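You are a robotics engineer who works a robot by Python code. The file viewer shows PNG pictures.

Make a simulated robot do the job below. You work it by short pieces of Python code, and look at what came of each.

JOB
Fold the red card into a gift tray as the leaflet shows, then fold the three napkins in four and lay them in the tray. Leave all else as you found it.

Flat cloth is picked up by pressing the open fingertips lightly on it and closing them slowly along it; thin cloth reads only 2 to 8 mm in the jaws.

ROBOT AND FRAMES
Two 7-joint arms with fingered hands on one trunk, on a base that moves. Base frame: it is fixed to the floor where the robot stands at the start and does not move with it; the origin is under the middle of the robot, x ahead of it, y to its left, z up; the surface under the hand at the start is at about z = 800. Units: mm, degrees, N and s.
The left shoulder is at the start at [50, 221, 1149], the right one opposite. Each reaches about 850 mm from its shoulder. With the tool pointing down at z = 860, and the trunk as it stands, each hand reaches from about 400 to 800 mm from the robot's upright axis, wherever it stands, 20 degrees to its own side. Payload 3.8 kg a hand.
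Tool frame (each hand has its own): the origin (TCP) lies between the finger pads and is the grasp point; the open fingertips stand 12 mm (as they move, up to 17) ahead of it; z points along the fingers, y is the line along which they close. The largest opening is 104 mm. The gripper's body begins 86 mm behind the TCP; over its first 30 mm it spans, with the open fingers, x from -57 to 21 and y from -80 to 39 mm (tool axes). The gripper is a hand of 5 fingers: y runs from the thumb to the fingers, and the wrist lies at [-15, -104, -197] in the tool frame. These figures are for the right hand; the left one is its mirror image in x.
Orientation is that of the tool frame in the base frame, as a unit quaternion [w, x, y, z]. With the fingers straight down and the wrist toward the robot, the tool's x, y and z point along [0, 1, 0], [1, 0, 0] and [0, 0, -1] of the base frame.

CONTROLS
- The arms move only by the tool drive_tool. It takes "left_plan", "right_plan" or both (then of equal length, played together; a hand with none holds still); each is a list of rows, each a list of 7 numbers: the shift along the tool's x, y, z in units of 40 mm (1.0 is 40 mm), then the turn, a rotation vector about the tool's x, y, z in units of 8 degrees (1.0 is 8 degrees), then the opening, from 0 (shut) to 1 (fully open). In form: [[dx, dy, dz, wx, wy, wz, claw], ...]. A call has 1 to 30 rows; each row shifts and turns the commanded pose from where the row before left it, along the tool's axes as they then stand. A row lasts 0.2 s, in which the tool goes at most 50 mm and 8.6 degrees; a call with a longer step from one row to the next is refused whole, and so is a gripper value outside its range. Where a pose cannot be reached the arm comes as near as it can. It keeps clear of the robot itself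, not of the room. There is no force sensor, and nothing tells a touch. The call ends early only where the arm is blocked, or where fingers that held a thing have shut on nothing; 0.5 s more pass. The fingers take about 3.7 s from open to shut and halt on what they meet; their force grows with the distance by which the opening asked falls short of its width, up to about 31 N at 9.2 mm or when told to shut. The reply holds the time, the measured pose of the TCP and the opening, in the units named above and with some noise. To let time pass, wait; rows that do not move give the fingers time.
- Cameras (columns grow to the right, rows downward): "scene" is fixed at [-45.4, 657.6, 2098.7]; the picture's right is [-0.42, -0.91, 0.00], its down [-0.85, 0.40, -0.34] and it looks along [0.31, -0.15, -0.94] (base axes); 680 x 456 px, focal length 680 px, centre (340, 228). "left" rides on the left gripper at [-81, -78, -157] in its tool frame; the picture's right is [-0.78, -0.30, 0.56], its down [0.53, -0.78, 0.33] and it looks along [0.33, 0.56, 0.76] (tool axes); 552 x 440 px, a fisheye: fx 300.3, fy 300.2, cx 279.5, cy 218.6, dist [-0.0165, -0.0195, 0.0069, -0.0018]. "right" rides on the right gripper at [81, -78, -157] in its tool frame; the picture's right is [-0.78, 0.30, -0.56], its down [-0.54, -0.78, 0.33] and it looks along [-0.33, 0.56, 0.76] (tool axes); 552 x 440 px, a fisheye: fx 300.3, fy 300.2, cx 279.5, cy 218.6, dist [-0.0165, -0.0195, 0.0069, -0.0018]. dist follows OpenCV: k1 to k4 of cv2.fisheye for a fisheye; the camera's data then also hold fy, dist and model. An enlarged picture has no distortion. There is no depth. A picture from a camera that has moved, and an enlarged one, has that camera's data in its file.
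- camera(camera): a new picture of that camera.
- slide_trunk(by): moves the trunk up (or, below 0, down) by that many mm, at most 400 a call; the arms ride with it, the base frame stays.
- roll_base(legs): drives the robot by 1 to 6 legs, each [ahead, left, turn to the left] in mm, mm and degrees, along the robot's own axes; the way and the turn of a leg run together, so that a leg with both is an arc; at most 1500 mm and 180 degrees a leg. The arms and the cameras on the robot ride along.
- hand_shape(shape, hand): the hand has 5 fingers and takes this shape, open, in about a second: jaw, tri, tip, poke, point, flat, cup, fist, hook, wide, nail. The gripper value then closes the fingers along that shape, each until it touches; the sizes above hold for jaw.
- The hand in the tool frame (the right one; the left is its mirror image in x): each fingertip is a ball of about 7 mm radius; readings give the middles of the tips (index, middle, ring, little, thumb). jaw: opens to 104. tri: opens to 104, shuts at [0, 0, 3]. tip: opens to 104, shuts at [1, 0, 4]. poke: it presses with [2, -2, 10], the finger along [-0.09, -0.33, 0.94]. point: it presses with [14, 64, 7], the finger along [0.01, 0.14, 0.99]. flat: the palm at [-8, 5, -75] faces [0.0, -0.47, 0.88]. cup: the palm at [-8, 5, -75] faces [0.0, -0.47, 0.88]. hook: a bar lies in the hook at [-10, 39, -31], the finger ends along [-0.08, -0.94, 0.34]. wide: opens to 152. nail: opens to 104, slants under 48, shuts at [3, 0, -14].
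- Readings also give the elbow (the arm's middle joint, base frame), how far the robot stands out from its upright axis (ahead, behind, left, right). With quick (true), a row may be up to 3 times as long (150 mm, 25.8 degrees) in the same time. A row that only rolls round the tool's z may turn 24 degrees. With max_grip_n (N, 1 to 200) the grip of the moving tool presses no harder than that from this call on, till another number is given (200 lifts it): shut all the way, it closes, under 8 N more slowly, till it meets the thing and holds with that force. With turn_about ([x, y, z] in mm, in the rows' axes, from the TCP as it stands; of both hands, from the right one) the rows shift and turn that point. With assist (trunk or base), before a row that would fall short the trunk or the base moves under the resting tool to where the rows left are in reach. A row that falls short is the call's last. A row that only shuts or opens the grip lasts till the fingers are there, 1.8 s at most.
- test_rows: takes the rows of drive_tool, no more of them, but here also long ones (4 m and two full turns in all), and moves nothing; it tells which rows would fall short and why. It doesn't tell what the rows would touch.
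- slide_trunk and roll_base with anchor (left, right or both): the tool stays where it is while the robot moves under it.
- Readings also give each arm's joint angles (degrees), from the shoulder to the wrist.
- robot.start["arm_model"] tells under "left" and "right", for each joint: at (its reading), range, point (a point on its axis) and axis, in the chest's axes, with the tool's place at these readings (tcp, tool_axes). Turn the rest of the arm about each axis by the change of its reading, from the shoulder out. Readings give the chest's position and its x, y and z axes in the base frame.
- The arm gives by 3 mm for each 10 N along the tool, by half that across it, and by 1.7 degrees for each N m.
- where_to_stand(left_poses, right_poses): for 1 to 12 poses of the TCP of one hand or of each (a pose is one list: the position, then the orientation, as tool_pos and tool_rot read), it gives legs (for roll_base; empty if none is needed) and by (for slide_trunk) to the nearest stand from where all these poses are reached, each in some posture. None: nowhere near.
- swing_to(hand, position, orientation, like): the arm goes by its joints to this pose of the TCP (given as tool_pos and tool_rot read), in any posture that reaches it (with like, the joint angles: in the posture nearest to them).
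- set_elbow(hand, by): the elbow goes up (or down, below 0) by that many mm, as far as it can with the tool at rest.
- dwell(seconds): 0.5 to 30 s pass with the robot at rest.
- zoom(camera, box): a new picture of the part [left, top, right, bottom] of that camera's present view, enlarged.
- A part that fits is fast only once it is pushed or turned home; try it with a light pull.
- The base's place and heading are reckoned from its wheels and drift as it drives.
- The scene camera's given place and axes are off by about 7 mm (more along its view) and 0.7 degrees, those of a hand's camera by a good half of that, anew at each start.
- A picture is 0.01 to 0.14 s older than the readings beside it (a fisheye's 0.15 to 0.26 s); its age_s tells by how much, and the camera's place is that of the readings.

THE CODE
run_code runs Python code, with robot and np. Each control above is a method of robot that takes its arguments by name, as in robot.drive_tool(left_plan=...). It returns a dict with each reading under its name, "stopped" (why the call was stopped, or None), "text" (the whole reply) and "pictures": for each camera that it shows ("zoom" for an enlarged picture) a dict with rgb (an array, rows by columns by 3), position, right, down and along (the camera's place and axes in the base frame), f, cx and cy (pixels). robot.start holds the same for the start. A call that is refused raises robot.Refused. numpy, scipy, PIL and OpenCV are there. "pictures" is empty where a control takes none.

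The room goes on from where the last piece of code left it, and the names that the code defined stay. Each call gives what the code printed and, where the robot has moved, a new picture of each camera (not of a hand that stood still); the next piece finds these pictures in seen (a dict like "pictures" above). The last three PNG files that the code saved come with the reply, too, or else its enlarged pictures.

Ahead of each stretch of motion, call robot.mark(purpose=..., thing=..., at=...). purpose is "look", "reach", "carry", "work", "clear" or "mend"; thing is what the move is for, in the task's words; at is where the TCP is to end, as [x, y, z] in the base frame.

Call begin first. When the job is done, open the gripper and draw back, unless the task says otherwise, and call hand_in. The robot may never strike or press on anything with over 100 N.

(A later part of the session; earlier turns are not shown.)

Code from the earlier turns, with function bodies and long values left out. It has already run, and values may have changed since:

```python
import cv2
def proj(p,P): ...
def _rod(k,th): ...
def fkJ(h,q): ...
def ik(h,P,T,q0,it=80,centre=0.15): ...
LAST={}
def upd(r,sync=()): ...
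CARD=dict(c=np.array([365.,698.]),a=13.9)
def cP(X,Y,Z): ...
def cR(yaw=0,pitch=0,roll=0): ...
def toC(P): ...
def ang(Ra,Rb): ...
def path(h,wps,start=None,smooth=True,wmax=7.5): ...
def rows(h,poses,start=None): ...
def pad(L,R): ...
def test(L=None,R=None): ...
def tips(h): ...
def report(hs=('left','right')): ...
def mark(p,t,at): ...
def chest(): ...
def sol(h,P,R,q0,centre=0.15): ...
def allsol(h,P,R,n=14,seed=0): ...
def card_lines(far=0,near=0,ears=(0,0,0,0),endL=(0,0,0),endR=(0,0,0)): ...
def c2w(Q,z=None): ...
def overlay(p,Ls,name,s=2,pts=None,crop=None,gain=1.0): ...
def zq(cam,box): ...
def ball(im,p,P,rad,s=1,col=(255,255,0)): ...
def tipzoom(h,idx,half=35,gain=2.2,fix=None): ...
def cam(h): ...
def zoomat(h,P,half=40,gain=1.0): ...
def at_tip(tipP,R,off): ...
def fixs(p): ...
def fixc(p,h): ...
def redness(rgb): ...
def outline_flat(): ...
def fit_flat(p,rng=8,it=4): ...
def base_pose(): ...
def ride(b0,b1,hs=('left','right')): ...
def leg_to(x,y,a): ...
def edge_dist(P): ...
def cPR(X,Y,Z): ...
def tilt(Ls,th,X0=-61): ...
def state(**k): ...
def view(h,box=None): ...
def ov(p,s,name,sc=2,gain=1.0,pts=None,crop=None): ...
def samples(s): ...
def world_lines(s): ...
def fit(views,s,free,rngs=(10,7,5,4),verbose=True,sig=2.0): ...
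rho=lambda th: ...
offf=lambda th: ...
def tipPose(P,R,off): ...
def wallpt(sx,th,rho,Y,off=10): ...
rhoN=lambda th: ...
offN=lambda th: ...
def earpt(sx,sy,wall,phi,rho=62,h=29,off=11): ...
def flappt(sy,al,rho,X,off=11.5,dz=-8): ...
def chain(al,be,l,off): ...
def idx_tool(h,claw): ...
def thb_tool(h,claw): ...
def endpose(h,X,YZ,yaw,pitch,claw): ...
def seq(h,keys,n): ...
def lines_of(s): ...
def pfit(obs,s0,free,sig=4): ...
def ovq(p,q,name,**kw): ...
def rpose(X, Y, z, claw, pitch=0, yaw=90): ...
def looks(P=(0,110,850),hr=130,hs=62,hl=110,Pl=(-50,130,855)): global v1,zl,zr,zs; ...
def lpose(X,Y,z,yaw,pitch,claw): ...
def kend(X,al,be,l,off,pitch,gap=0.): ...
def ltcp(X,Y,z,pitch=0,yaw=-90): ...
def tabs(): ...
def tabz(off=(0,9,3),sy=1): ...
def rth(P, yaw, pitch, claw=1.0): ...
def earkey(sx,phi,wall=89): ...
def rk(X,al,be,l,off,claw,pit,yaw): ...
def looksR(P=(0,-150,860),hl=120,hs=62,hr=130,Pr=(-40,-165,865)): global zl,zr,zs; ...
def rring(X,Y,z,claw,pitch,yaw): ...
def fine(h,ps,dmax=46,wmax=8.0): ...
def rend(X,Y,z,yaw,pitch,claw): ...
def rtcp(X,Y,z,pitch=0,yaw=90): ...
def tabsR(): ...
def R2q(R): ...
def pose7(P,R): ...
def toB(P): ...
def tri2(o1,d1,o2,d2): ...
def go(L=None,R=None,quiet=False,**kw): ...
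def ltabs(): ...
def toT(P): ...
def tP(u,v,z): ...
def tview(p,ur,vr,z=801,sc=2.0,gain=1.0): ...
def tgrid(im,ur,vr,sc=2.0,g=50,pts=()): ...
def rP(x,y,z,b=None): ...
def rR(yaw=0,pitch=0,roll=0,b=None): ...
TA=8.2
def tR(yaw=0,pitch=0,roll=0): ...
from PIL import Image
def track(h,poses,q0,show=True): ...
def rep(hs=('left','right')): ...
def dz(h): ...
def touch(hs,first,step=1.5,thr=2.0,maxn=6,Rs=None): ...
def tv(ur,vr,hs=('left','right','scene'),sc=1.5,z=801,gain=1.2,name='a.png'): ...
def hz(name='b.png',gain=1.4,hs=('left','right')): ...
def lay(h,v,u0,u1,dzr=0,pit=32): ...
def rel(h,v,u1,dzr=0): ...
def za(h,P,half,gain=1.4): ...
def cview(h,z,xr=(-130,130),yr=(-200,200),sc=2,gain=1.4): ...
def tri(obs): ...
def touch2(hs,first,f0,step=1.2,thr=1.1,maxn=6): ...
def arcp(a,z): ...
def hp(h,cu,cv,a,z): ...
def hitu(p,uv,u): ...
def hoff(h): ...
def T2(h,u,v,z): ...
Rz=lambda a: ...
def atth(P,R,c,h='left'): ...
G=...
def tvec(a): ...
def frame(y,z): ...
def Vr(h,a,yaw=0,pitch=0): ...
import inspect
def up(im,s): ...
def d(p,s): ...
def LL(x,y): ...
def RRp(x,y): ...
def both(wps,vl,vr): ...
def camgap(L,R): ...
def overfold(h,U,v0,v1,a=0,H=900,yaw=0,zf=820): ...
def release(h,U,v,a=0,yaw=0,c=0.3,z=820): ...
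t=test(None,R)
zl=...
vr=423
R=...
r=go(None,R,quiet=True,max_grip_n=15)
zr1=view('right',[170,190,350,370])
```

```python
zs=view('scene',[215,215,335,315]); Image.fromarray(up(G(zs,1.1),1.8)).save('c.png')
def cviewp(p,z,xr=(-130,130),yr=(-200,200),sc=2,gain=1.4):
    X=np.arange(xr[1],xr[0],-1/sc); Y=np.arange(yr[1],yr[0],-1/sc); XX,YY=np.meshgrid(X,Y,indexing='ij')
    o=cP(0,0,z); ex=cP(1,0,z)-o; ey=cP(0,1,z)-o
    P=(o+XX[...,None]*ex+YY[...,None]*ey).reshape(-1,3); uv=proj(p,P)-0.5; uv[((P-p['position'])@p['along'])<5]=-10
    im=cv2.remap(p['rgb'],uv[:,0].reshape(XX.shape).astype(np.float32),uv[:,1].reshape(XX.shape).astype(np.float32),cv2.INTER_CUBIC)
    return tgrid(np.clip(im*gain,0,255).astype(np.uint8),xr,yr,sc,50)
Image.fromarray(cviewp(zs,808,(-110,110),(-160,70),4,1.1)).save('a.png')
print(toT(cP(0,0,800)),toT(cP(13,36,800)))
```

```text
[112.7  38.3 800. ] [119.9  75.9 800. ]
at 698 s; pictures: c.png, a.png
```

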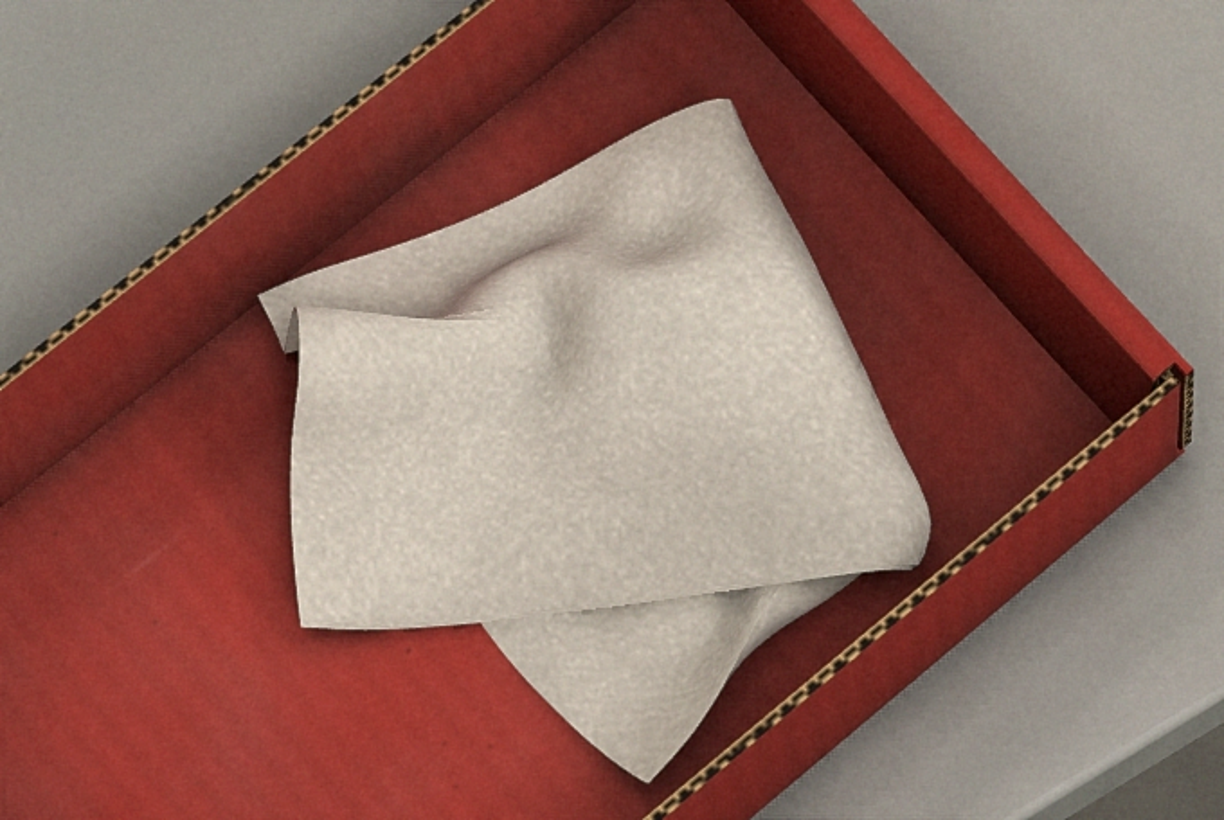

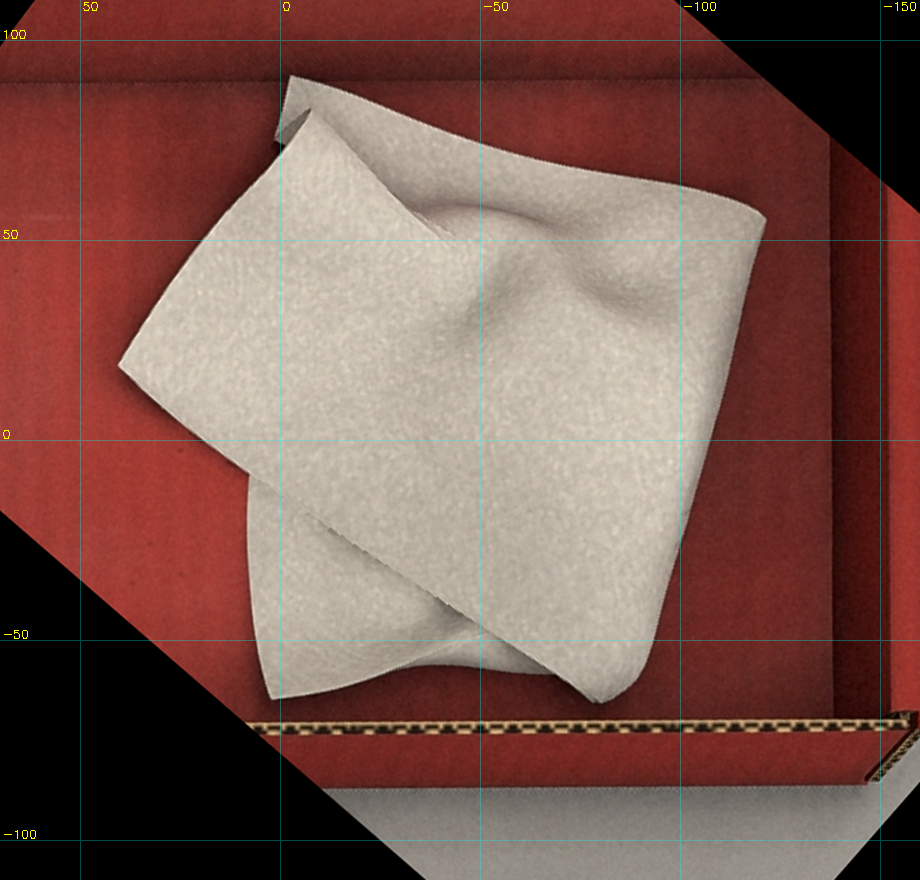

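```python
R=path('right',[(T2('right',-3,423,835),tR(0,50),0,999,2),(T2('right',15,420,890),tR(0,32),0,999,3),(T2('right',25,390,960),tR(12,14),0,999,4),(T2('right',0,300,1005),tR(32,8),0,999,4),(T2('right',-35,220,1010),tR(45,8),0,999,4)])
L=path('left',[(None,None,0.45,999,6),(tP(-30,525,935),tR(-26,15),0.4,999,11)])
print(camgap(L,R)); t=test(L,R)
if 'every row' in t['text']:
    mark('carry','yellow napkin',R[-1][0])
    r=go(L,R,quiet=True); print(r['stopped']); rep()
    mark('carry','yellow napkin',tP(70,-165,1010))
    r=robot.roll_base(legs=[leg_to(*np.r_[tP(-335,20,0)[:2],TA])]); upd(r,('left','right')); print(r['stopped'],base_pose(),toT(np.r_[base_pose()[:2],0])); rep()
    zl=view('left',[250,110,480,340]); Image.fromarray(up(G(zl,1.1),1.8)).save('c.png')
    zr1=view('right',[130,190,330,390]); Image.fromarray(up(G(zr1,1.4),1.3)).save('b.png')
```

```text
[257, 238, 207, 174, 144, 132, 128, 133, 143, 165, 194, 224, 249, 265, 281, 295, 308]
test 17 rows: every row is in reach
left fingertips at the last pose, as now bent (base frame): [[161.0, 1096.0, 938.0], [167.0, 1113.0, 938.0], [123.0, 1144.0, 986.0], [124.0, 1155.0, 992.0], [108.0, 1122.0, 923.0]]
right fingertips at the last pose, as now bent (base frame): [[168.0, 830.0, 1009.0], [184.0, 821.0, 1009.0], [184.0, 793.0, 1072.0], [193.0, 785.0, 1078.0], [168.0, 813.0, 1008.0]]
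None
left T [-29.4 524.  934.5] meas-cmd [ 0.8 -0.9 -0.5] rot 0.3 grip 41.6 tips z [938.0, 937.8, 986.8, 992.6, 923.8] q [55, 70, -78, 138, 19, -49, 61]
right T [ -33.5  228.3 1013.3] meas-cmd [-0.5  0.2 -1.2] rot 0.5 grip 0.0 tips z [1009.9, 1009.7, 1077.4, 1082.4, 1008.1] q [19, 76, -18, 134, 76, -52, 4]
None [-87.8 564.6   7.8] [-328.4   12.6    0. ]
left T [ 78.3 130.3 934.6] meas-cmd [0. 0. 0.] rot 0.0 grip 41.6 tips z [938.1, 937.9, 987.0, 992.7, 923.9] q [55, 70, -78, 138, 20, -49, 61]
right T [  71.3 -165.1 1013. ] meas-cmd [0. 0. 0.] rot 0.0 grip 0.0 tips z [1009.7, 1009.3, 1077.0, 1081.9, 1007.9] q [20, 75, -18, 134, 77, -53, 3]
at 706 s; pictures: scene, right, left, c.png, b.png
```

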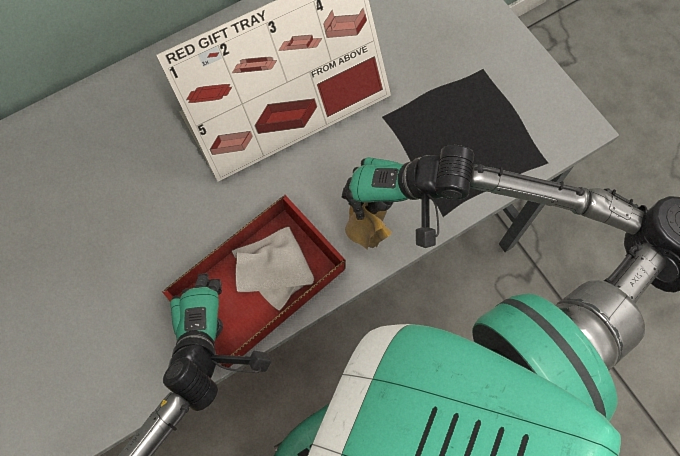

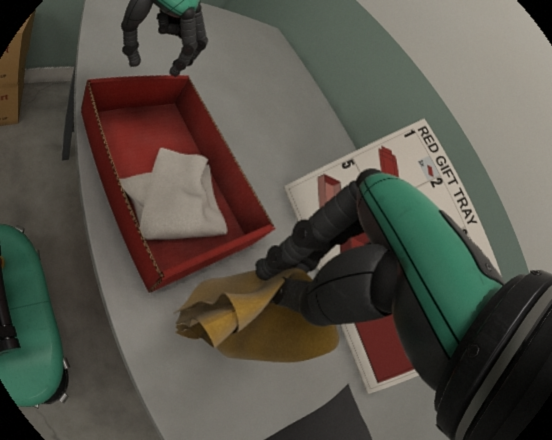

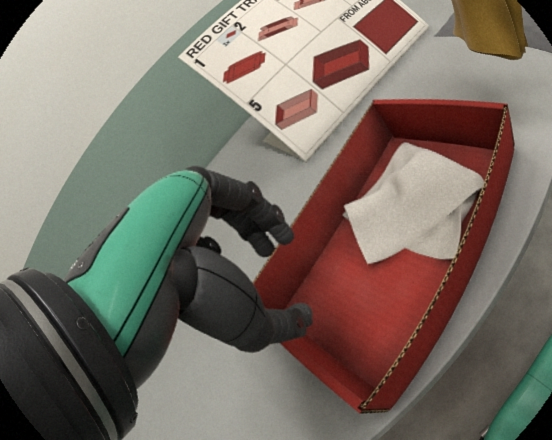

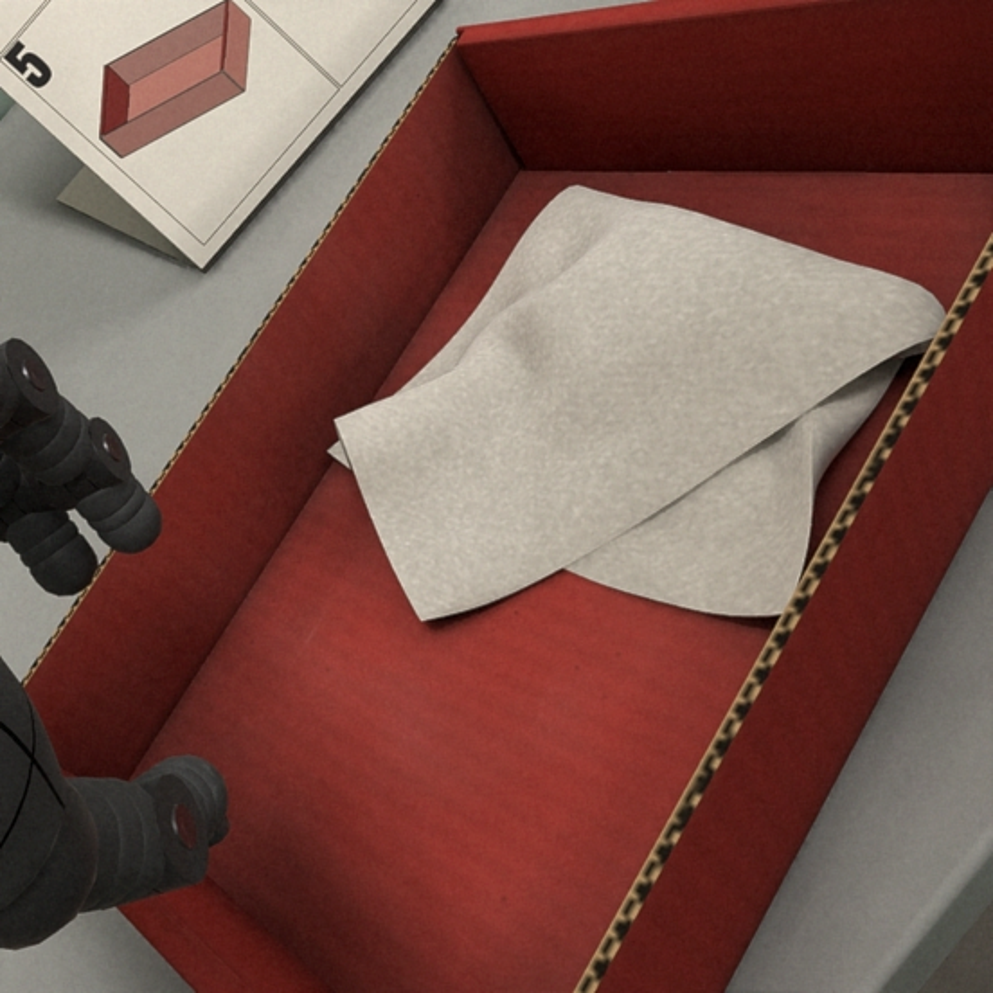

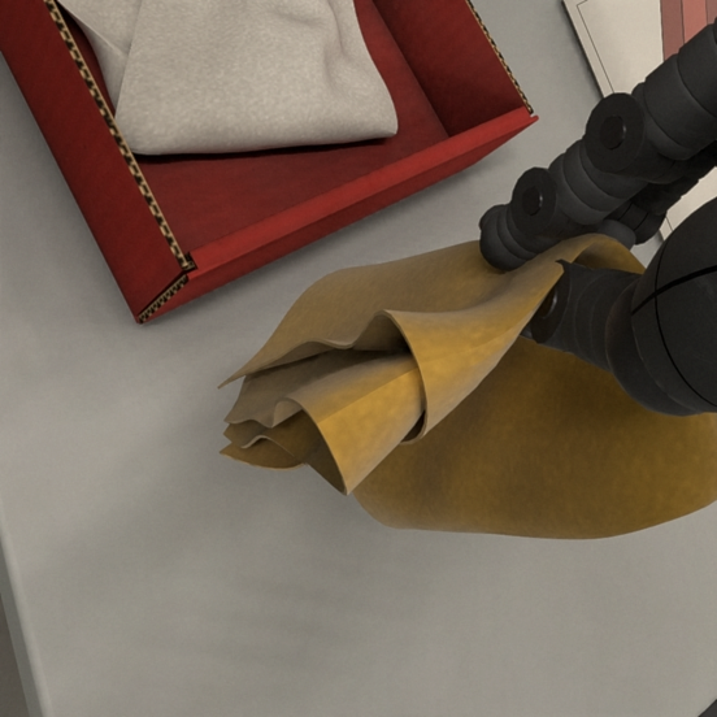

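```python
z1=view('left',[330,190,410,270]); z2=view('left',[420,170,500,270]); z3=view('right',[160,135,225,200]); z4=view('right',[115,160,195,245])
Image.fromarray(np.vstack([np.hstack([up(G(z1,1.3),1.5),up(G(z2,1.3),1.5)]),np.hstack([up(G(z3,1.8),1.5),up(G(z4,1.8),1.5)])])).save('c.png')
Image.fromarray(np.hstack([cview('left',803,(-120,120),(-170,170),2.2),cview('right',803,(-120,120),(-170,170),2.2,1.8)])).save('a.png')
```

```text
at 706 s; pictures: c.png, a.png
```

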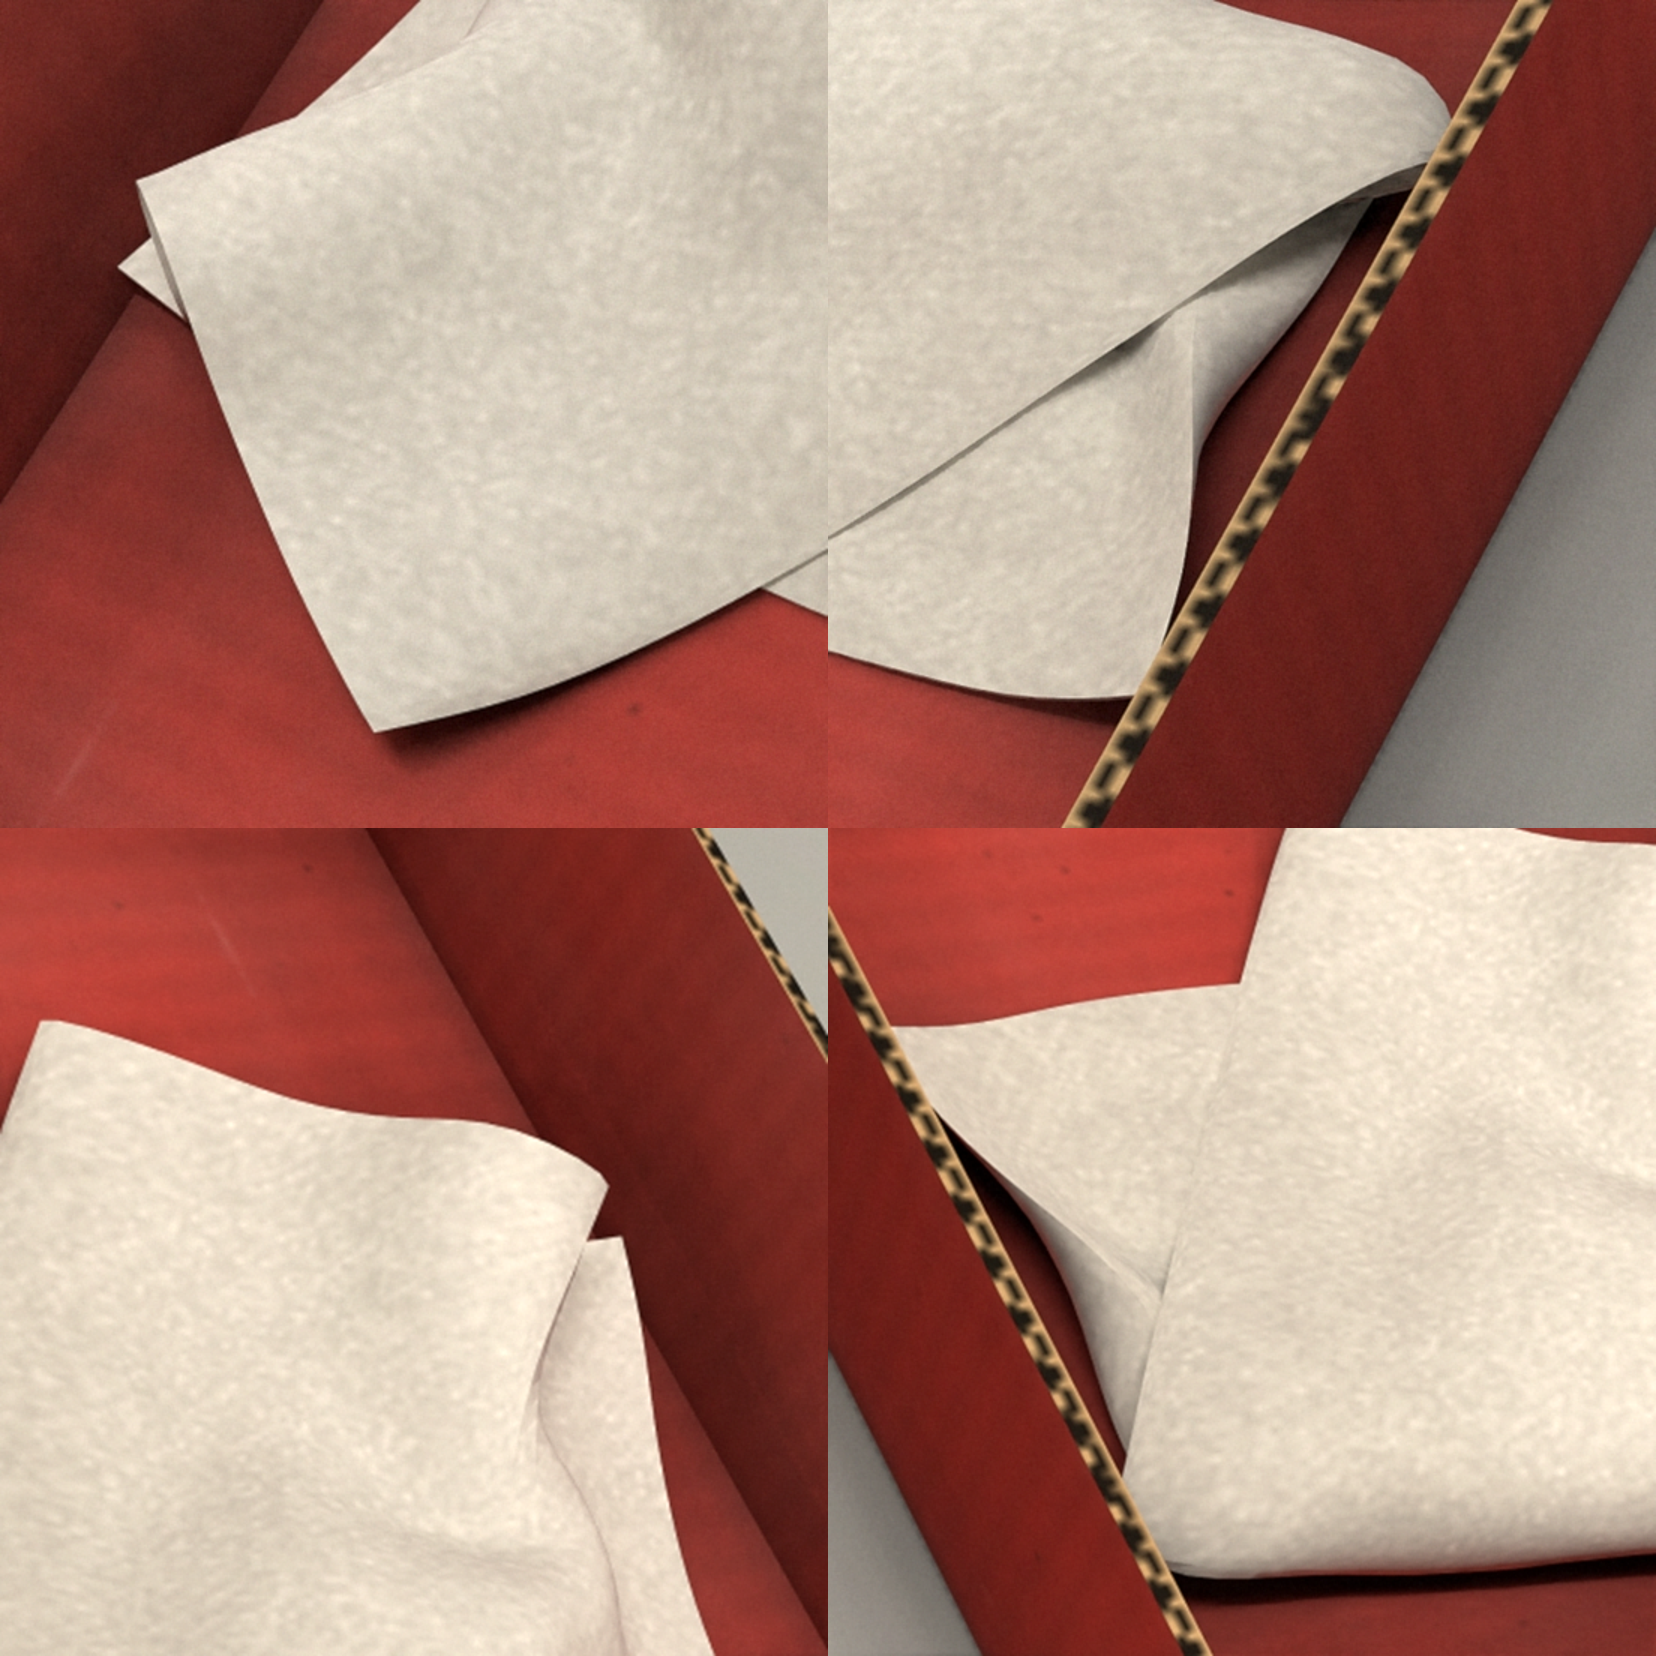

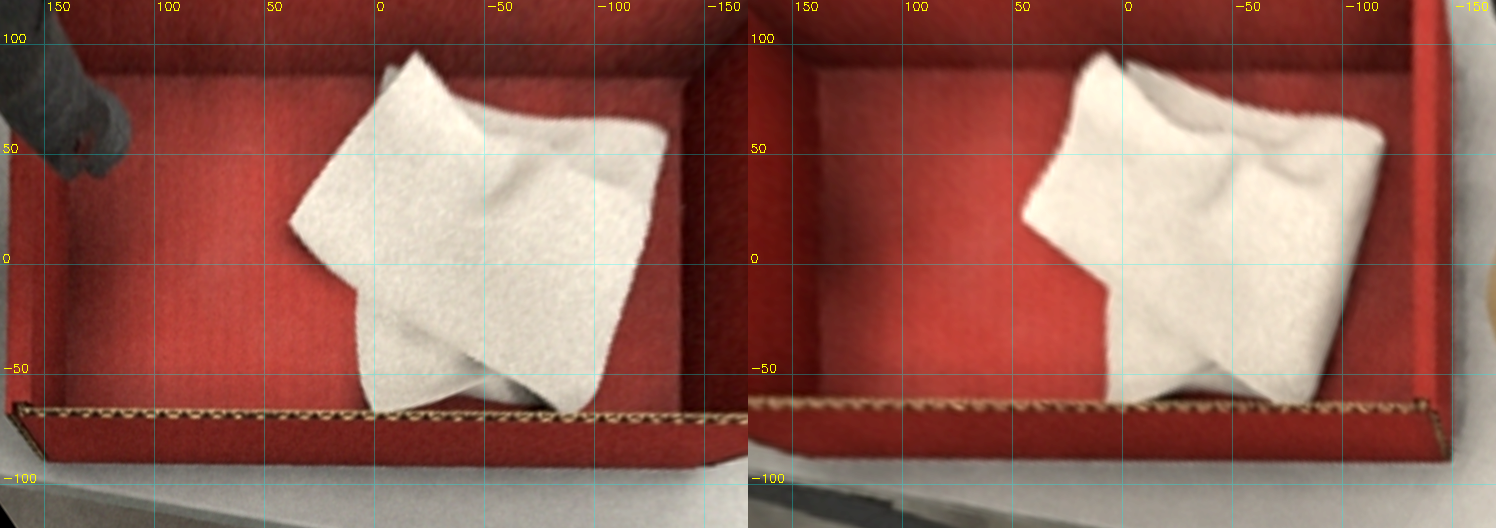

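```python
X,e=tri([(z1,d((375,732),1.5)),(z3,d((42,1020-828),1.5))]); print('corner',toC(X),e)
X,e=tri([(z1,d((137,181),1.5)),(z3,d((608,1186-828),1.5))]); print('ridge',toC(X),e)
X,e=tri([(z1,d((118,267),1.5)),(z3,d((622,1237-828),1.5))]); print('far corner',toC(X),e)
RW=cR(-35,0.5)
L=path('left',[(cP(8,40,900),cR(-35,5),0.4,25,3),(cP(19,16,850),RW,0.4,20,3),(cP(20,15,822),RW,0.4,12,2)])
t=test(L)
if 'every row' in t['text']:
    mark('mend','white napkin, top corner',cP(20,15,813))
    r=go(L,quiet=True); print(r['stopped']); rep(('left',))
    z1=view('left',[250,190,390,330]); z3=view('right',[125,125,225,225])
    Image.fromarray(np.hstack([up(G(z1,1.3),1.5),up(G(z3,1.8),1.5)])).save('c.png')
```

```text
corner [ 15.3  40.2 810.3] [1.0, 1.0]
ridge [ 72.6  -7.8 828. ] [0.9, 0.9]
far corner [ 88.4  -4.6 806.3] [1.0, 1.0]
test 9 rows: every row is in reach
left fingertips at the last pose, as now bent (base frame): [[383.0, 656.0, 818.0], [389.0, 674.0, 818.0], [360.0, 700.0, 878.0], [362.0, 711.0, 884.0], [332.0, 683.0, 818.0]]
None
left T [129.6  56.6 822.1] meas-cmd [-0.5  0.3  0.1] rot 0.2 grip 41.6 tips z [818.4, 818.1, 878.1, 884.1, 818.6] q [57, 40, -83, 107, 29, -55, 52]
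at 708 s; pictures: scene, left, c.png
```

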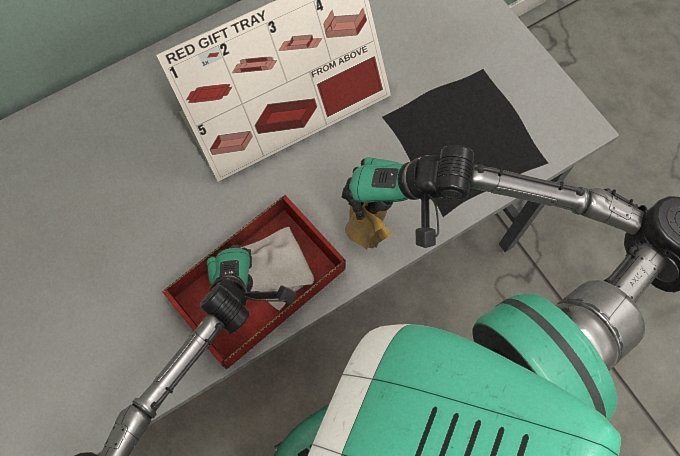

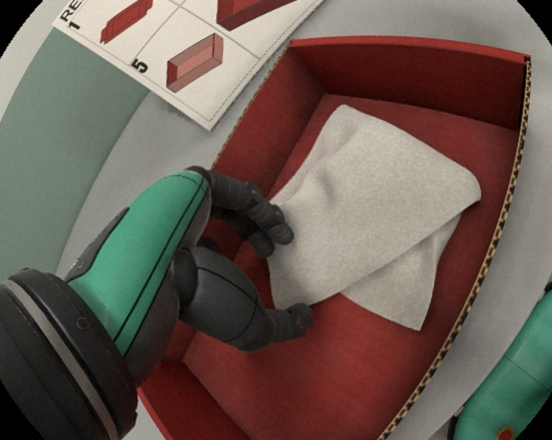

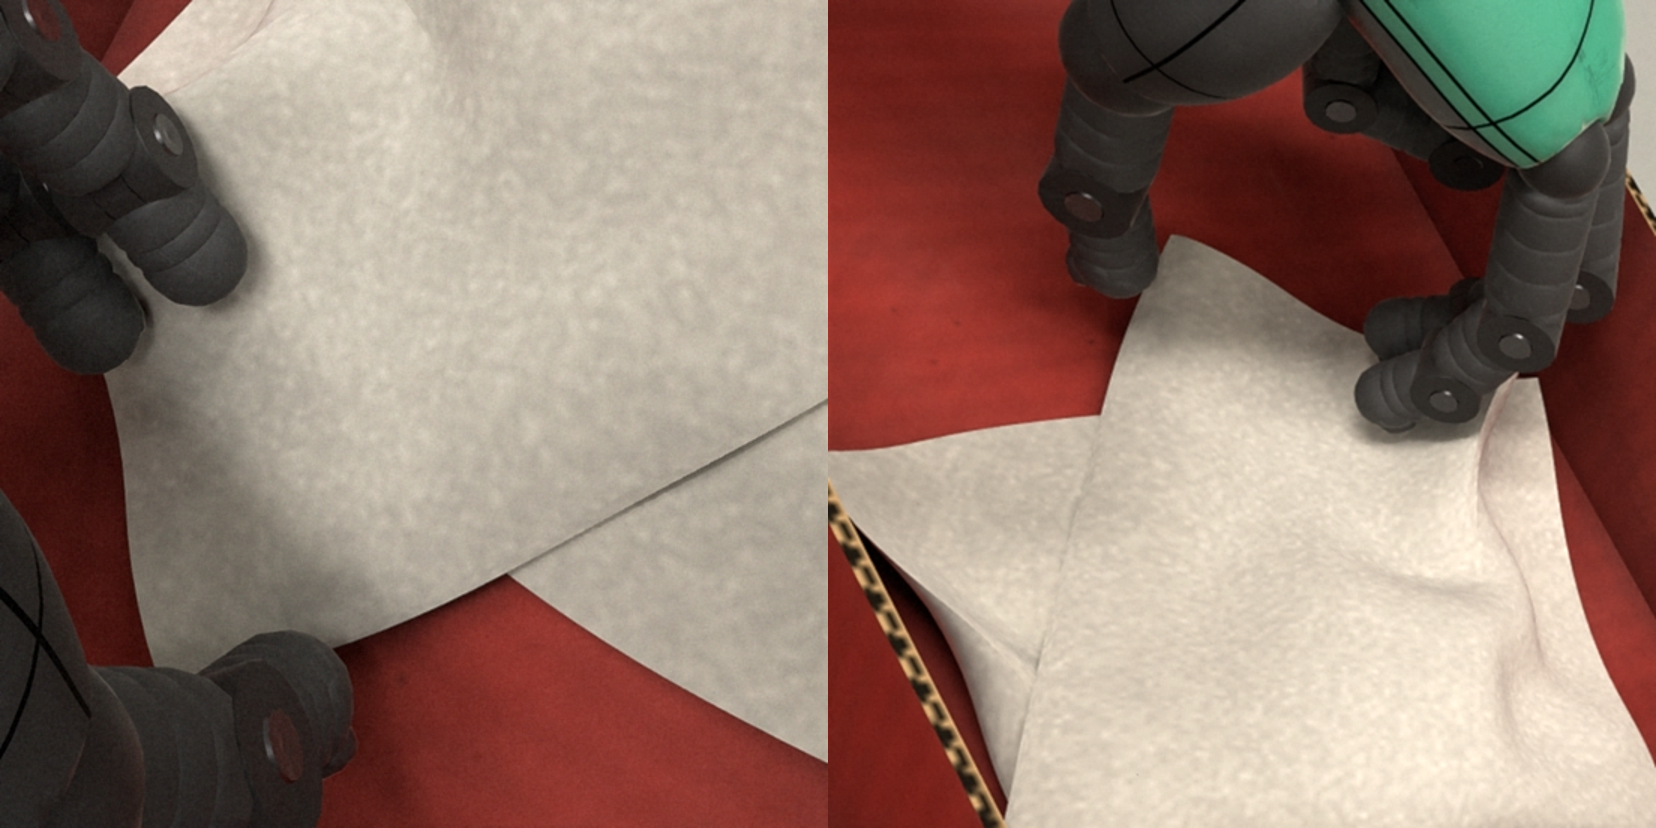

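```python
L=path('left',[(cP(18,13,813),RW,0.4,4,3),(cP(18,13,813),RW,0.4,4,1),(cP(15,15,813),RW,0.2,999,7)])
r=go(L,quiet=True,max_grip_n=15); print(r['stopped']); rep(('left',))
z1=view('left',[250,190,390,330]); z3=view('right',[125,125,225,225])
Image.fromarray(np.hstack([up(G(z1,1.3),1.5),up(G(z3,1.8),1.5)])).save('c.png')
```

```text
None
left T [126.   55.6 815.2] meas-cmd [0.8 0.3 2.2] rot 0.3 grip 16.1 tips z [813.0, 813.6, 878.7, 885.4, 814.9] q [56, 40, -83, 107, 28, -55, 53]
at 712 s; pictures: scene, left, c.png
```

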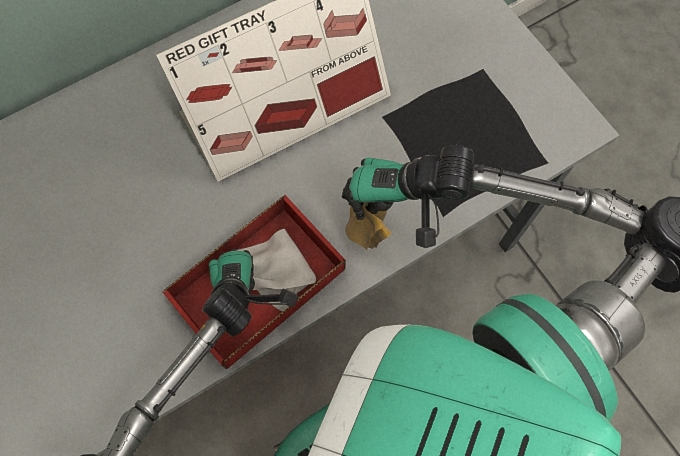

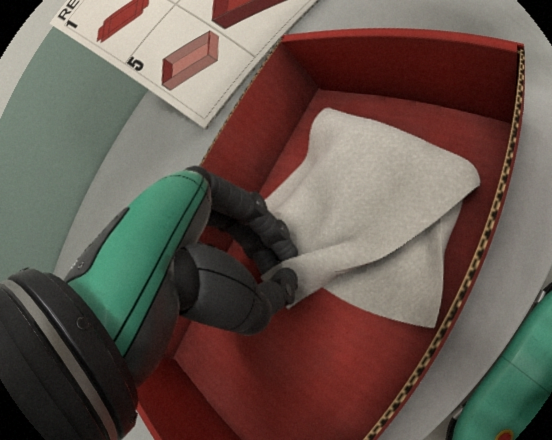

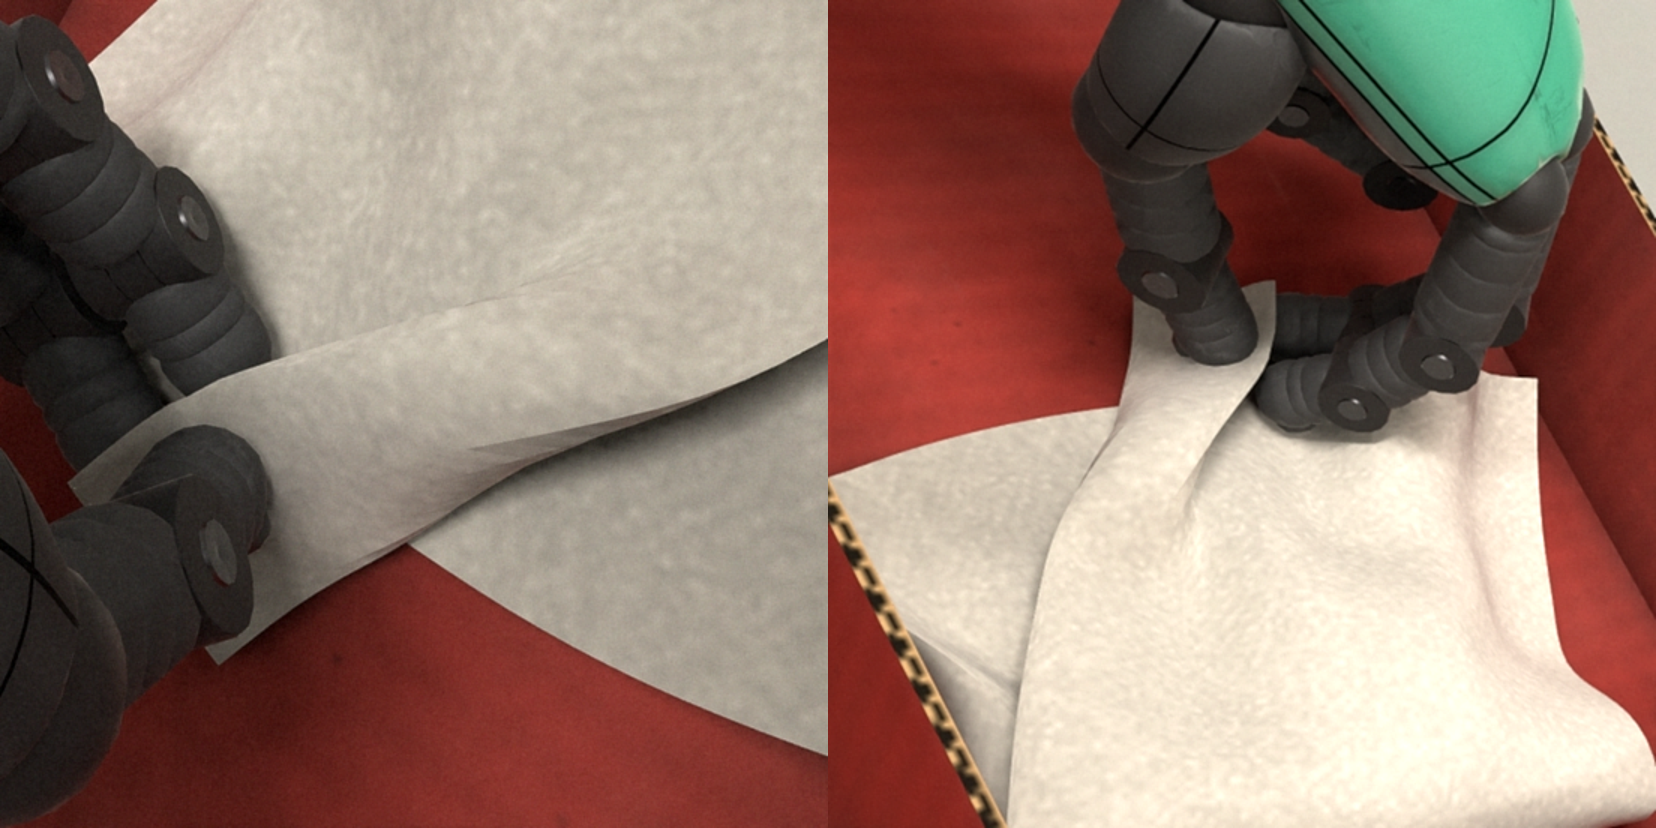

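```python
L=path('left',[(cP(15,15,813),RW,0.0,999,6),(cP(15,15,813),RW,0.0,999,2)])
r=go(L,quiet=True,max_grip_n=15); print(r['stopped']); rep(('left',))
L=path('left',[(cP(14,12,822),RW,0.0,999,2),(cP(8,0,850),RW,0.0,999,3)])
mark('mend','white napkin, lift it out',cP(0,-30,1100))
r=go(L,quiet=True); print(r['stopped']); rep(('left',))
z1=view('left',[230,170,430,370]); z3=view('right',[115,110,245,240])
Image.fromarray(np.hstack([up(G(z1,1.3),1.5),up(G(z3,1.8),1.5)])).save('c.png')
```

```text
None
left T [125.5  55.6 815.4] meas-cmd [0.3 0.2 2.4] rot 0.3 grip 8.4 tips z [812.4, 812.9, 881.1, 885.5, 815.0] q [56, 40, -83, 107, 28, -55, 53]
None
left T [120.3  40.  850. ] meas-cmd [-0.3  0.5  0. ] rot 0.1 grip 6.3 tips z [847.0, 847.1, 915.8, 920.3, 848.7] q [58, 39, -82, 111, 30, -61, 53]
at 716 s; pictures: scene, left, c.png
```

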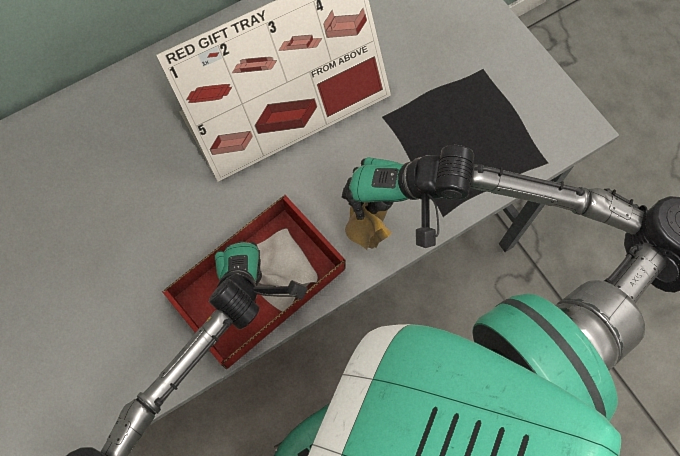

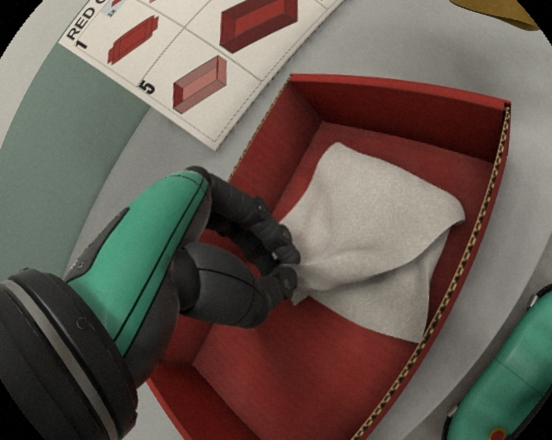

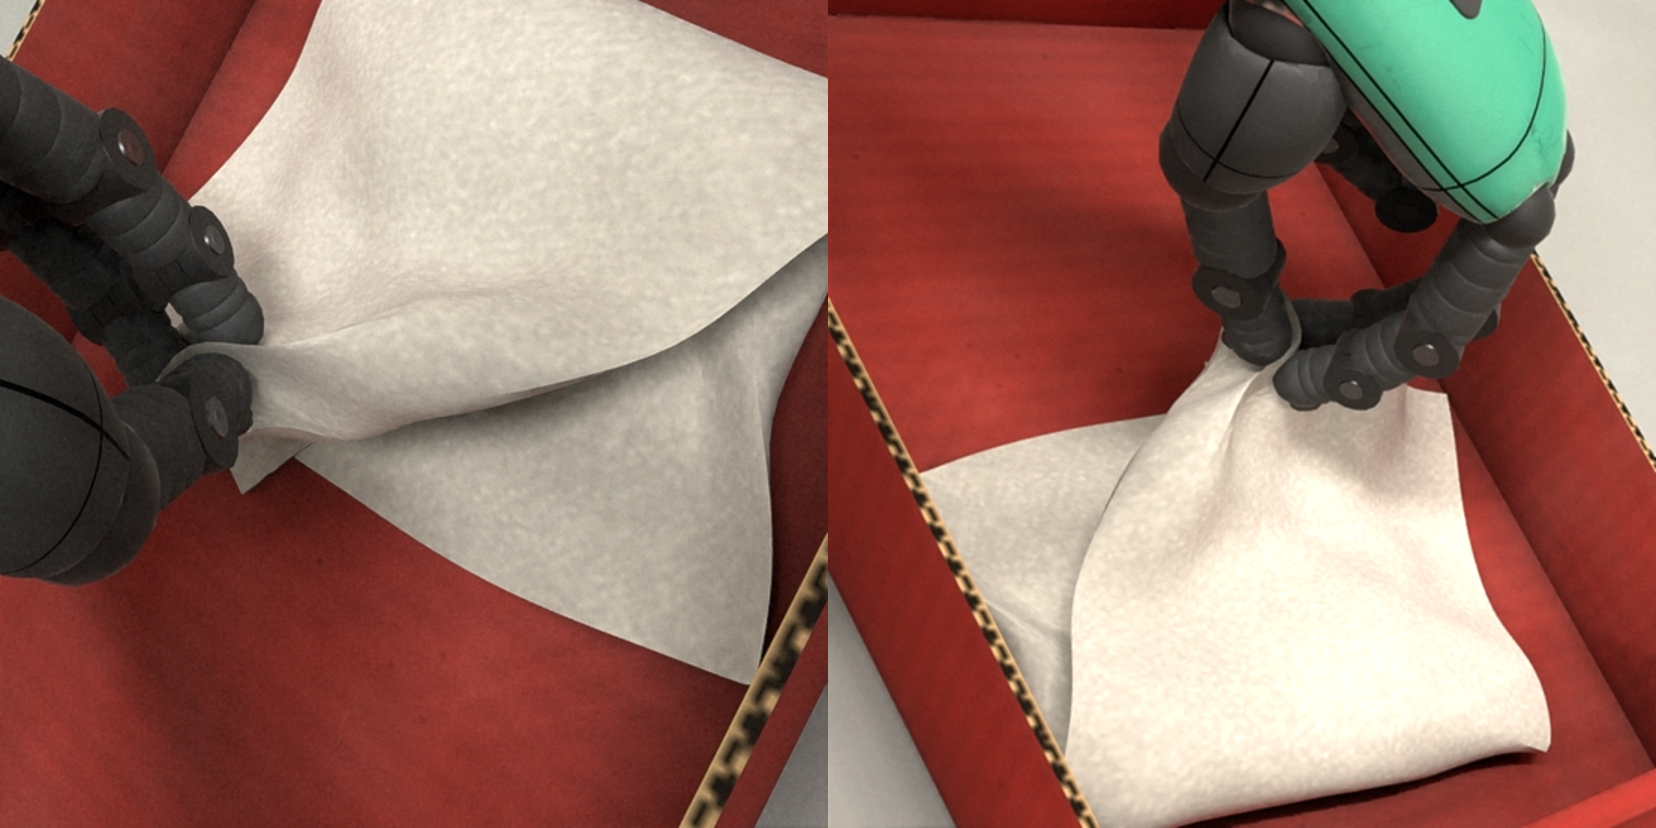

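```python
L=path('left',[(cP(0,-25,920),cR(-38,3),0,999,3),(cP(0,-30,1030),cR(-45,10),0,999,4),(cP(0,10,1140),cR(-55,18),0,999,4),(cP(0,45,1215),cR(-62,22),0,999,3)])
print(camgap(L,path('right',[(None,None,0,999,1)]))); t=test(L)
q=np.array(LAST['left_joint angles'])
for P,Rm,c in L[1::3]+[L[-1]]:
    q,e,m,el=sol('left',P,Rm,q); print(np.round(q).astype(int),round(e,1),toT(el))
```

```text
[228, 210, 197, 191, 188, 190, 195, 211, 234, 262, 289, 316, 343, 371]
test 14 rows: every row is in reach
left fingertips at the last pose, as now bent (base frame): [[333.0, 685.0, 1215.0], [343.0, 698.0, 1214.0], [329.0, 735.0, 1273.0], [336.0, 745.0, 1278.0], [329.0, 698.0, 1213.0]]
[ 58  37 -76 114  32 -66  50] 0.0 [ -96.1  390.5 1082.5]
[ 65  39 -72 121  39 -68  47] 0.0 [ -85.1  400.2 1113.1]
[ 73  44 -68 125  51 -66  42] 0.0 [ -83.5  419.6 1154.2]
[ 79  55 -61 128  69 -59  29] 0.0 [-114.2  459.4 1188.6]
[ 82  60 -51 124  90 -59  12] 0.0 [-136.   478.2 1206.8]
[ 81  60 -50 124  89 -59  12] 0.0 [-135.1  477.4 1204.5]
at 716 s; pictures: scene
```

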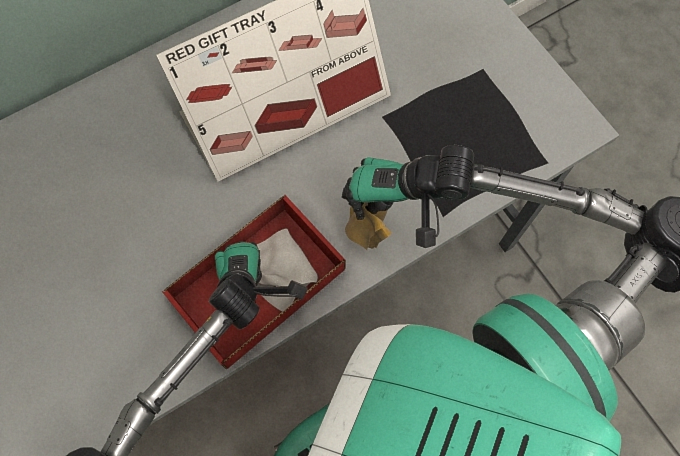

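```python
L=path('left',[(cP(0,-25,920),cR(-38,3),0,999,3),(cP(0,-30,1030),cR(-45,10),0,999,4),(cP(0,5,1140),cR(-55,18),0,999,4),(cP(0,60,1215),cR(-60,22),0,999,4),(tP(100,200,1222),tR(-50,22),0,999,3),(tP(95,310,1205),tR(-50,20),0,999,4)])
t=test(L)
if 'every row' in t['text']:
    mark('mend','white napkin, lift it out',L[-1][0])
    r=go(L,quiet=True); print(r['stopped']); rep()
    pr=view('right'); pl=view('left')
    Image.fromarray(np.hstack([up(G(pl,1.2),1.5),up(G(pr,1.3),1.5)])).save('a.png')
```

```text
test 22 rows: every row is in reach
left fingertips at the last pose, as now bent (base frame): [[290.0, 908.0, 1204.0], [300.0, 922.0, 1204.0], [285.0, 957.0, 1264.0], [292.0, 967.0, 1268.0], [286.0, 921.0, 1202.0]]
None
left T [  95.4  311.4 1204.7] meas-cmd [ 0.2  1.4 -0.3] rot 0.1 grip 3.1 tips z [1204.8, 1204.1, 1264.7, 1269.0, 1202.2] q [67, 96, -42, 113, 130, -58, -33]
right T [  71.4 -164.2 1013.5] meas-cmd [0.  0.9 0.5] rot 0.2 grip 0.0 tips z [1010.1, 1009.8, 1077.6, 1082.5, 1008.4] q [20, 76, -18, 134, 77, -53, 3]
at 721 s; pictures: scene, left, a.png
```

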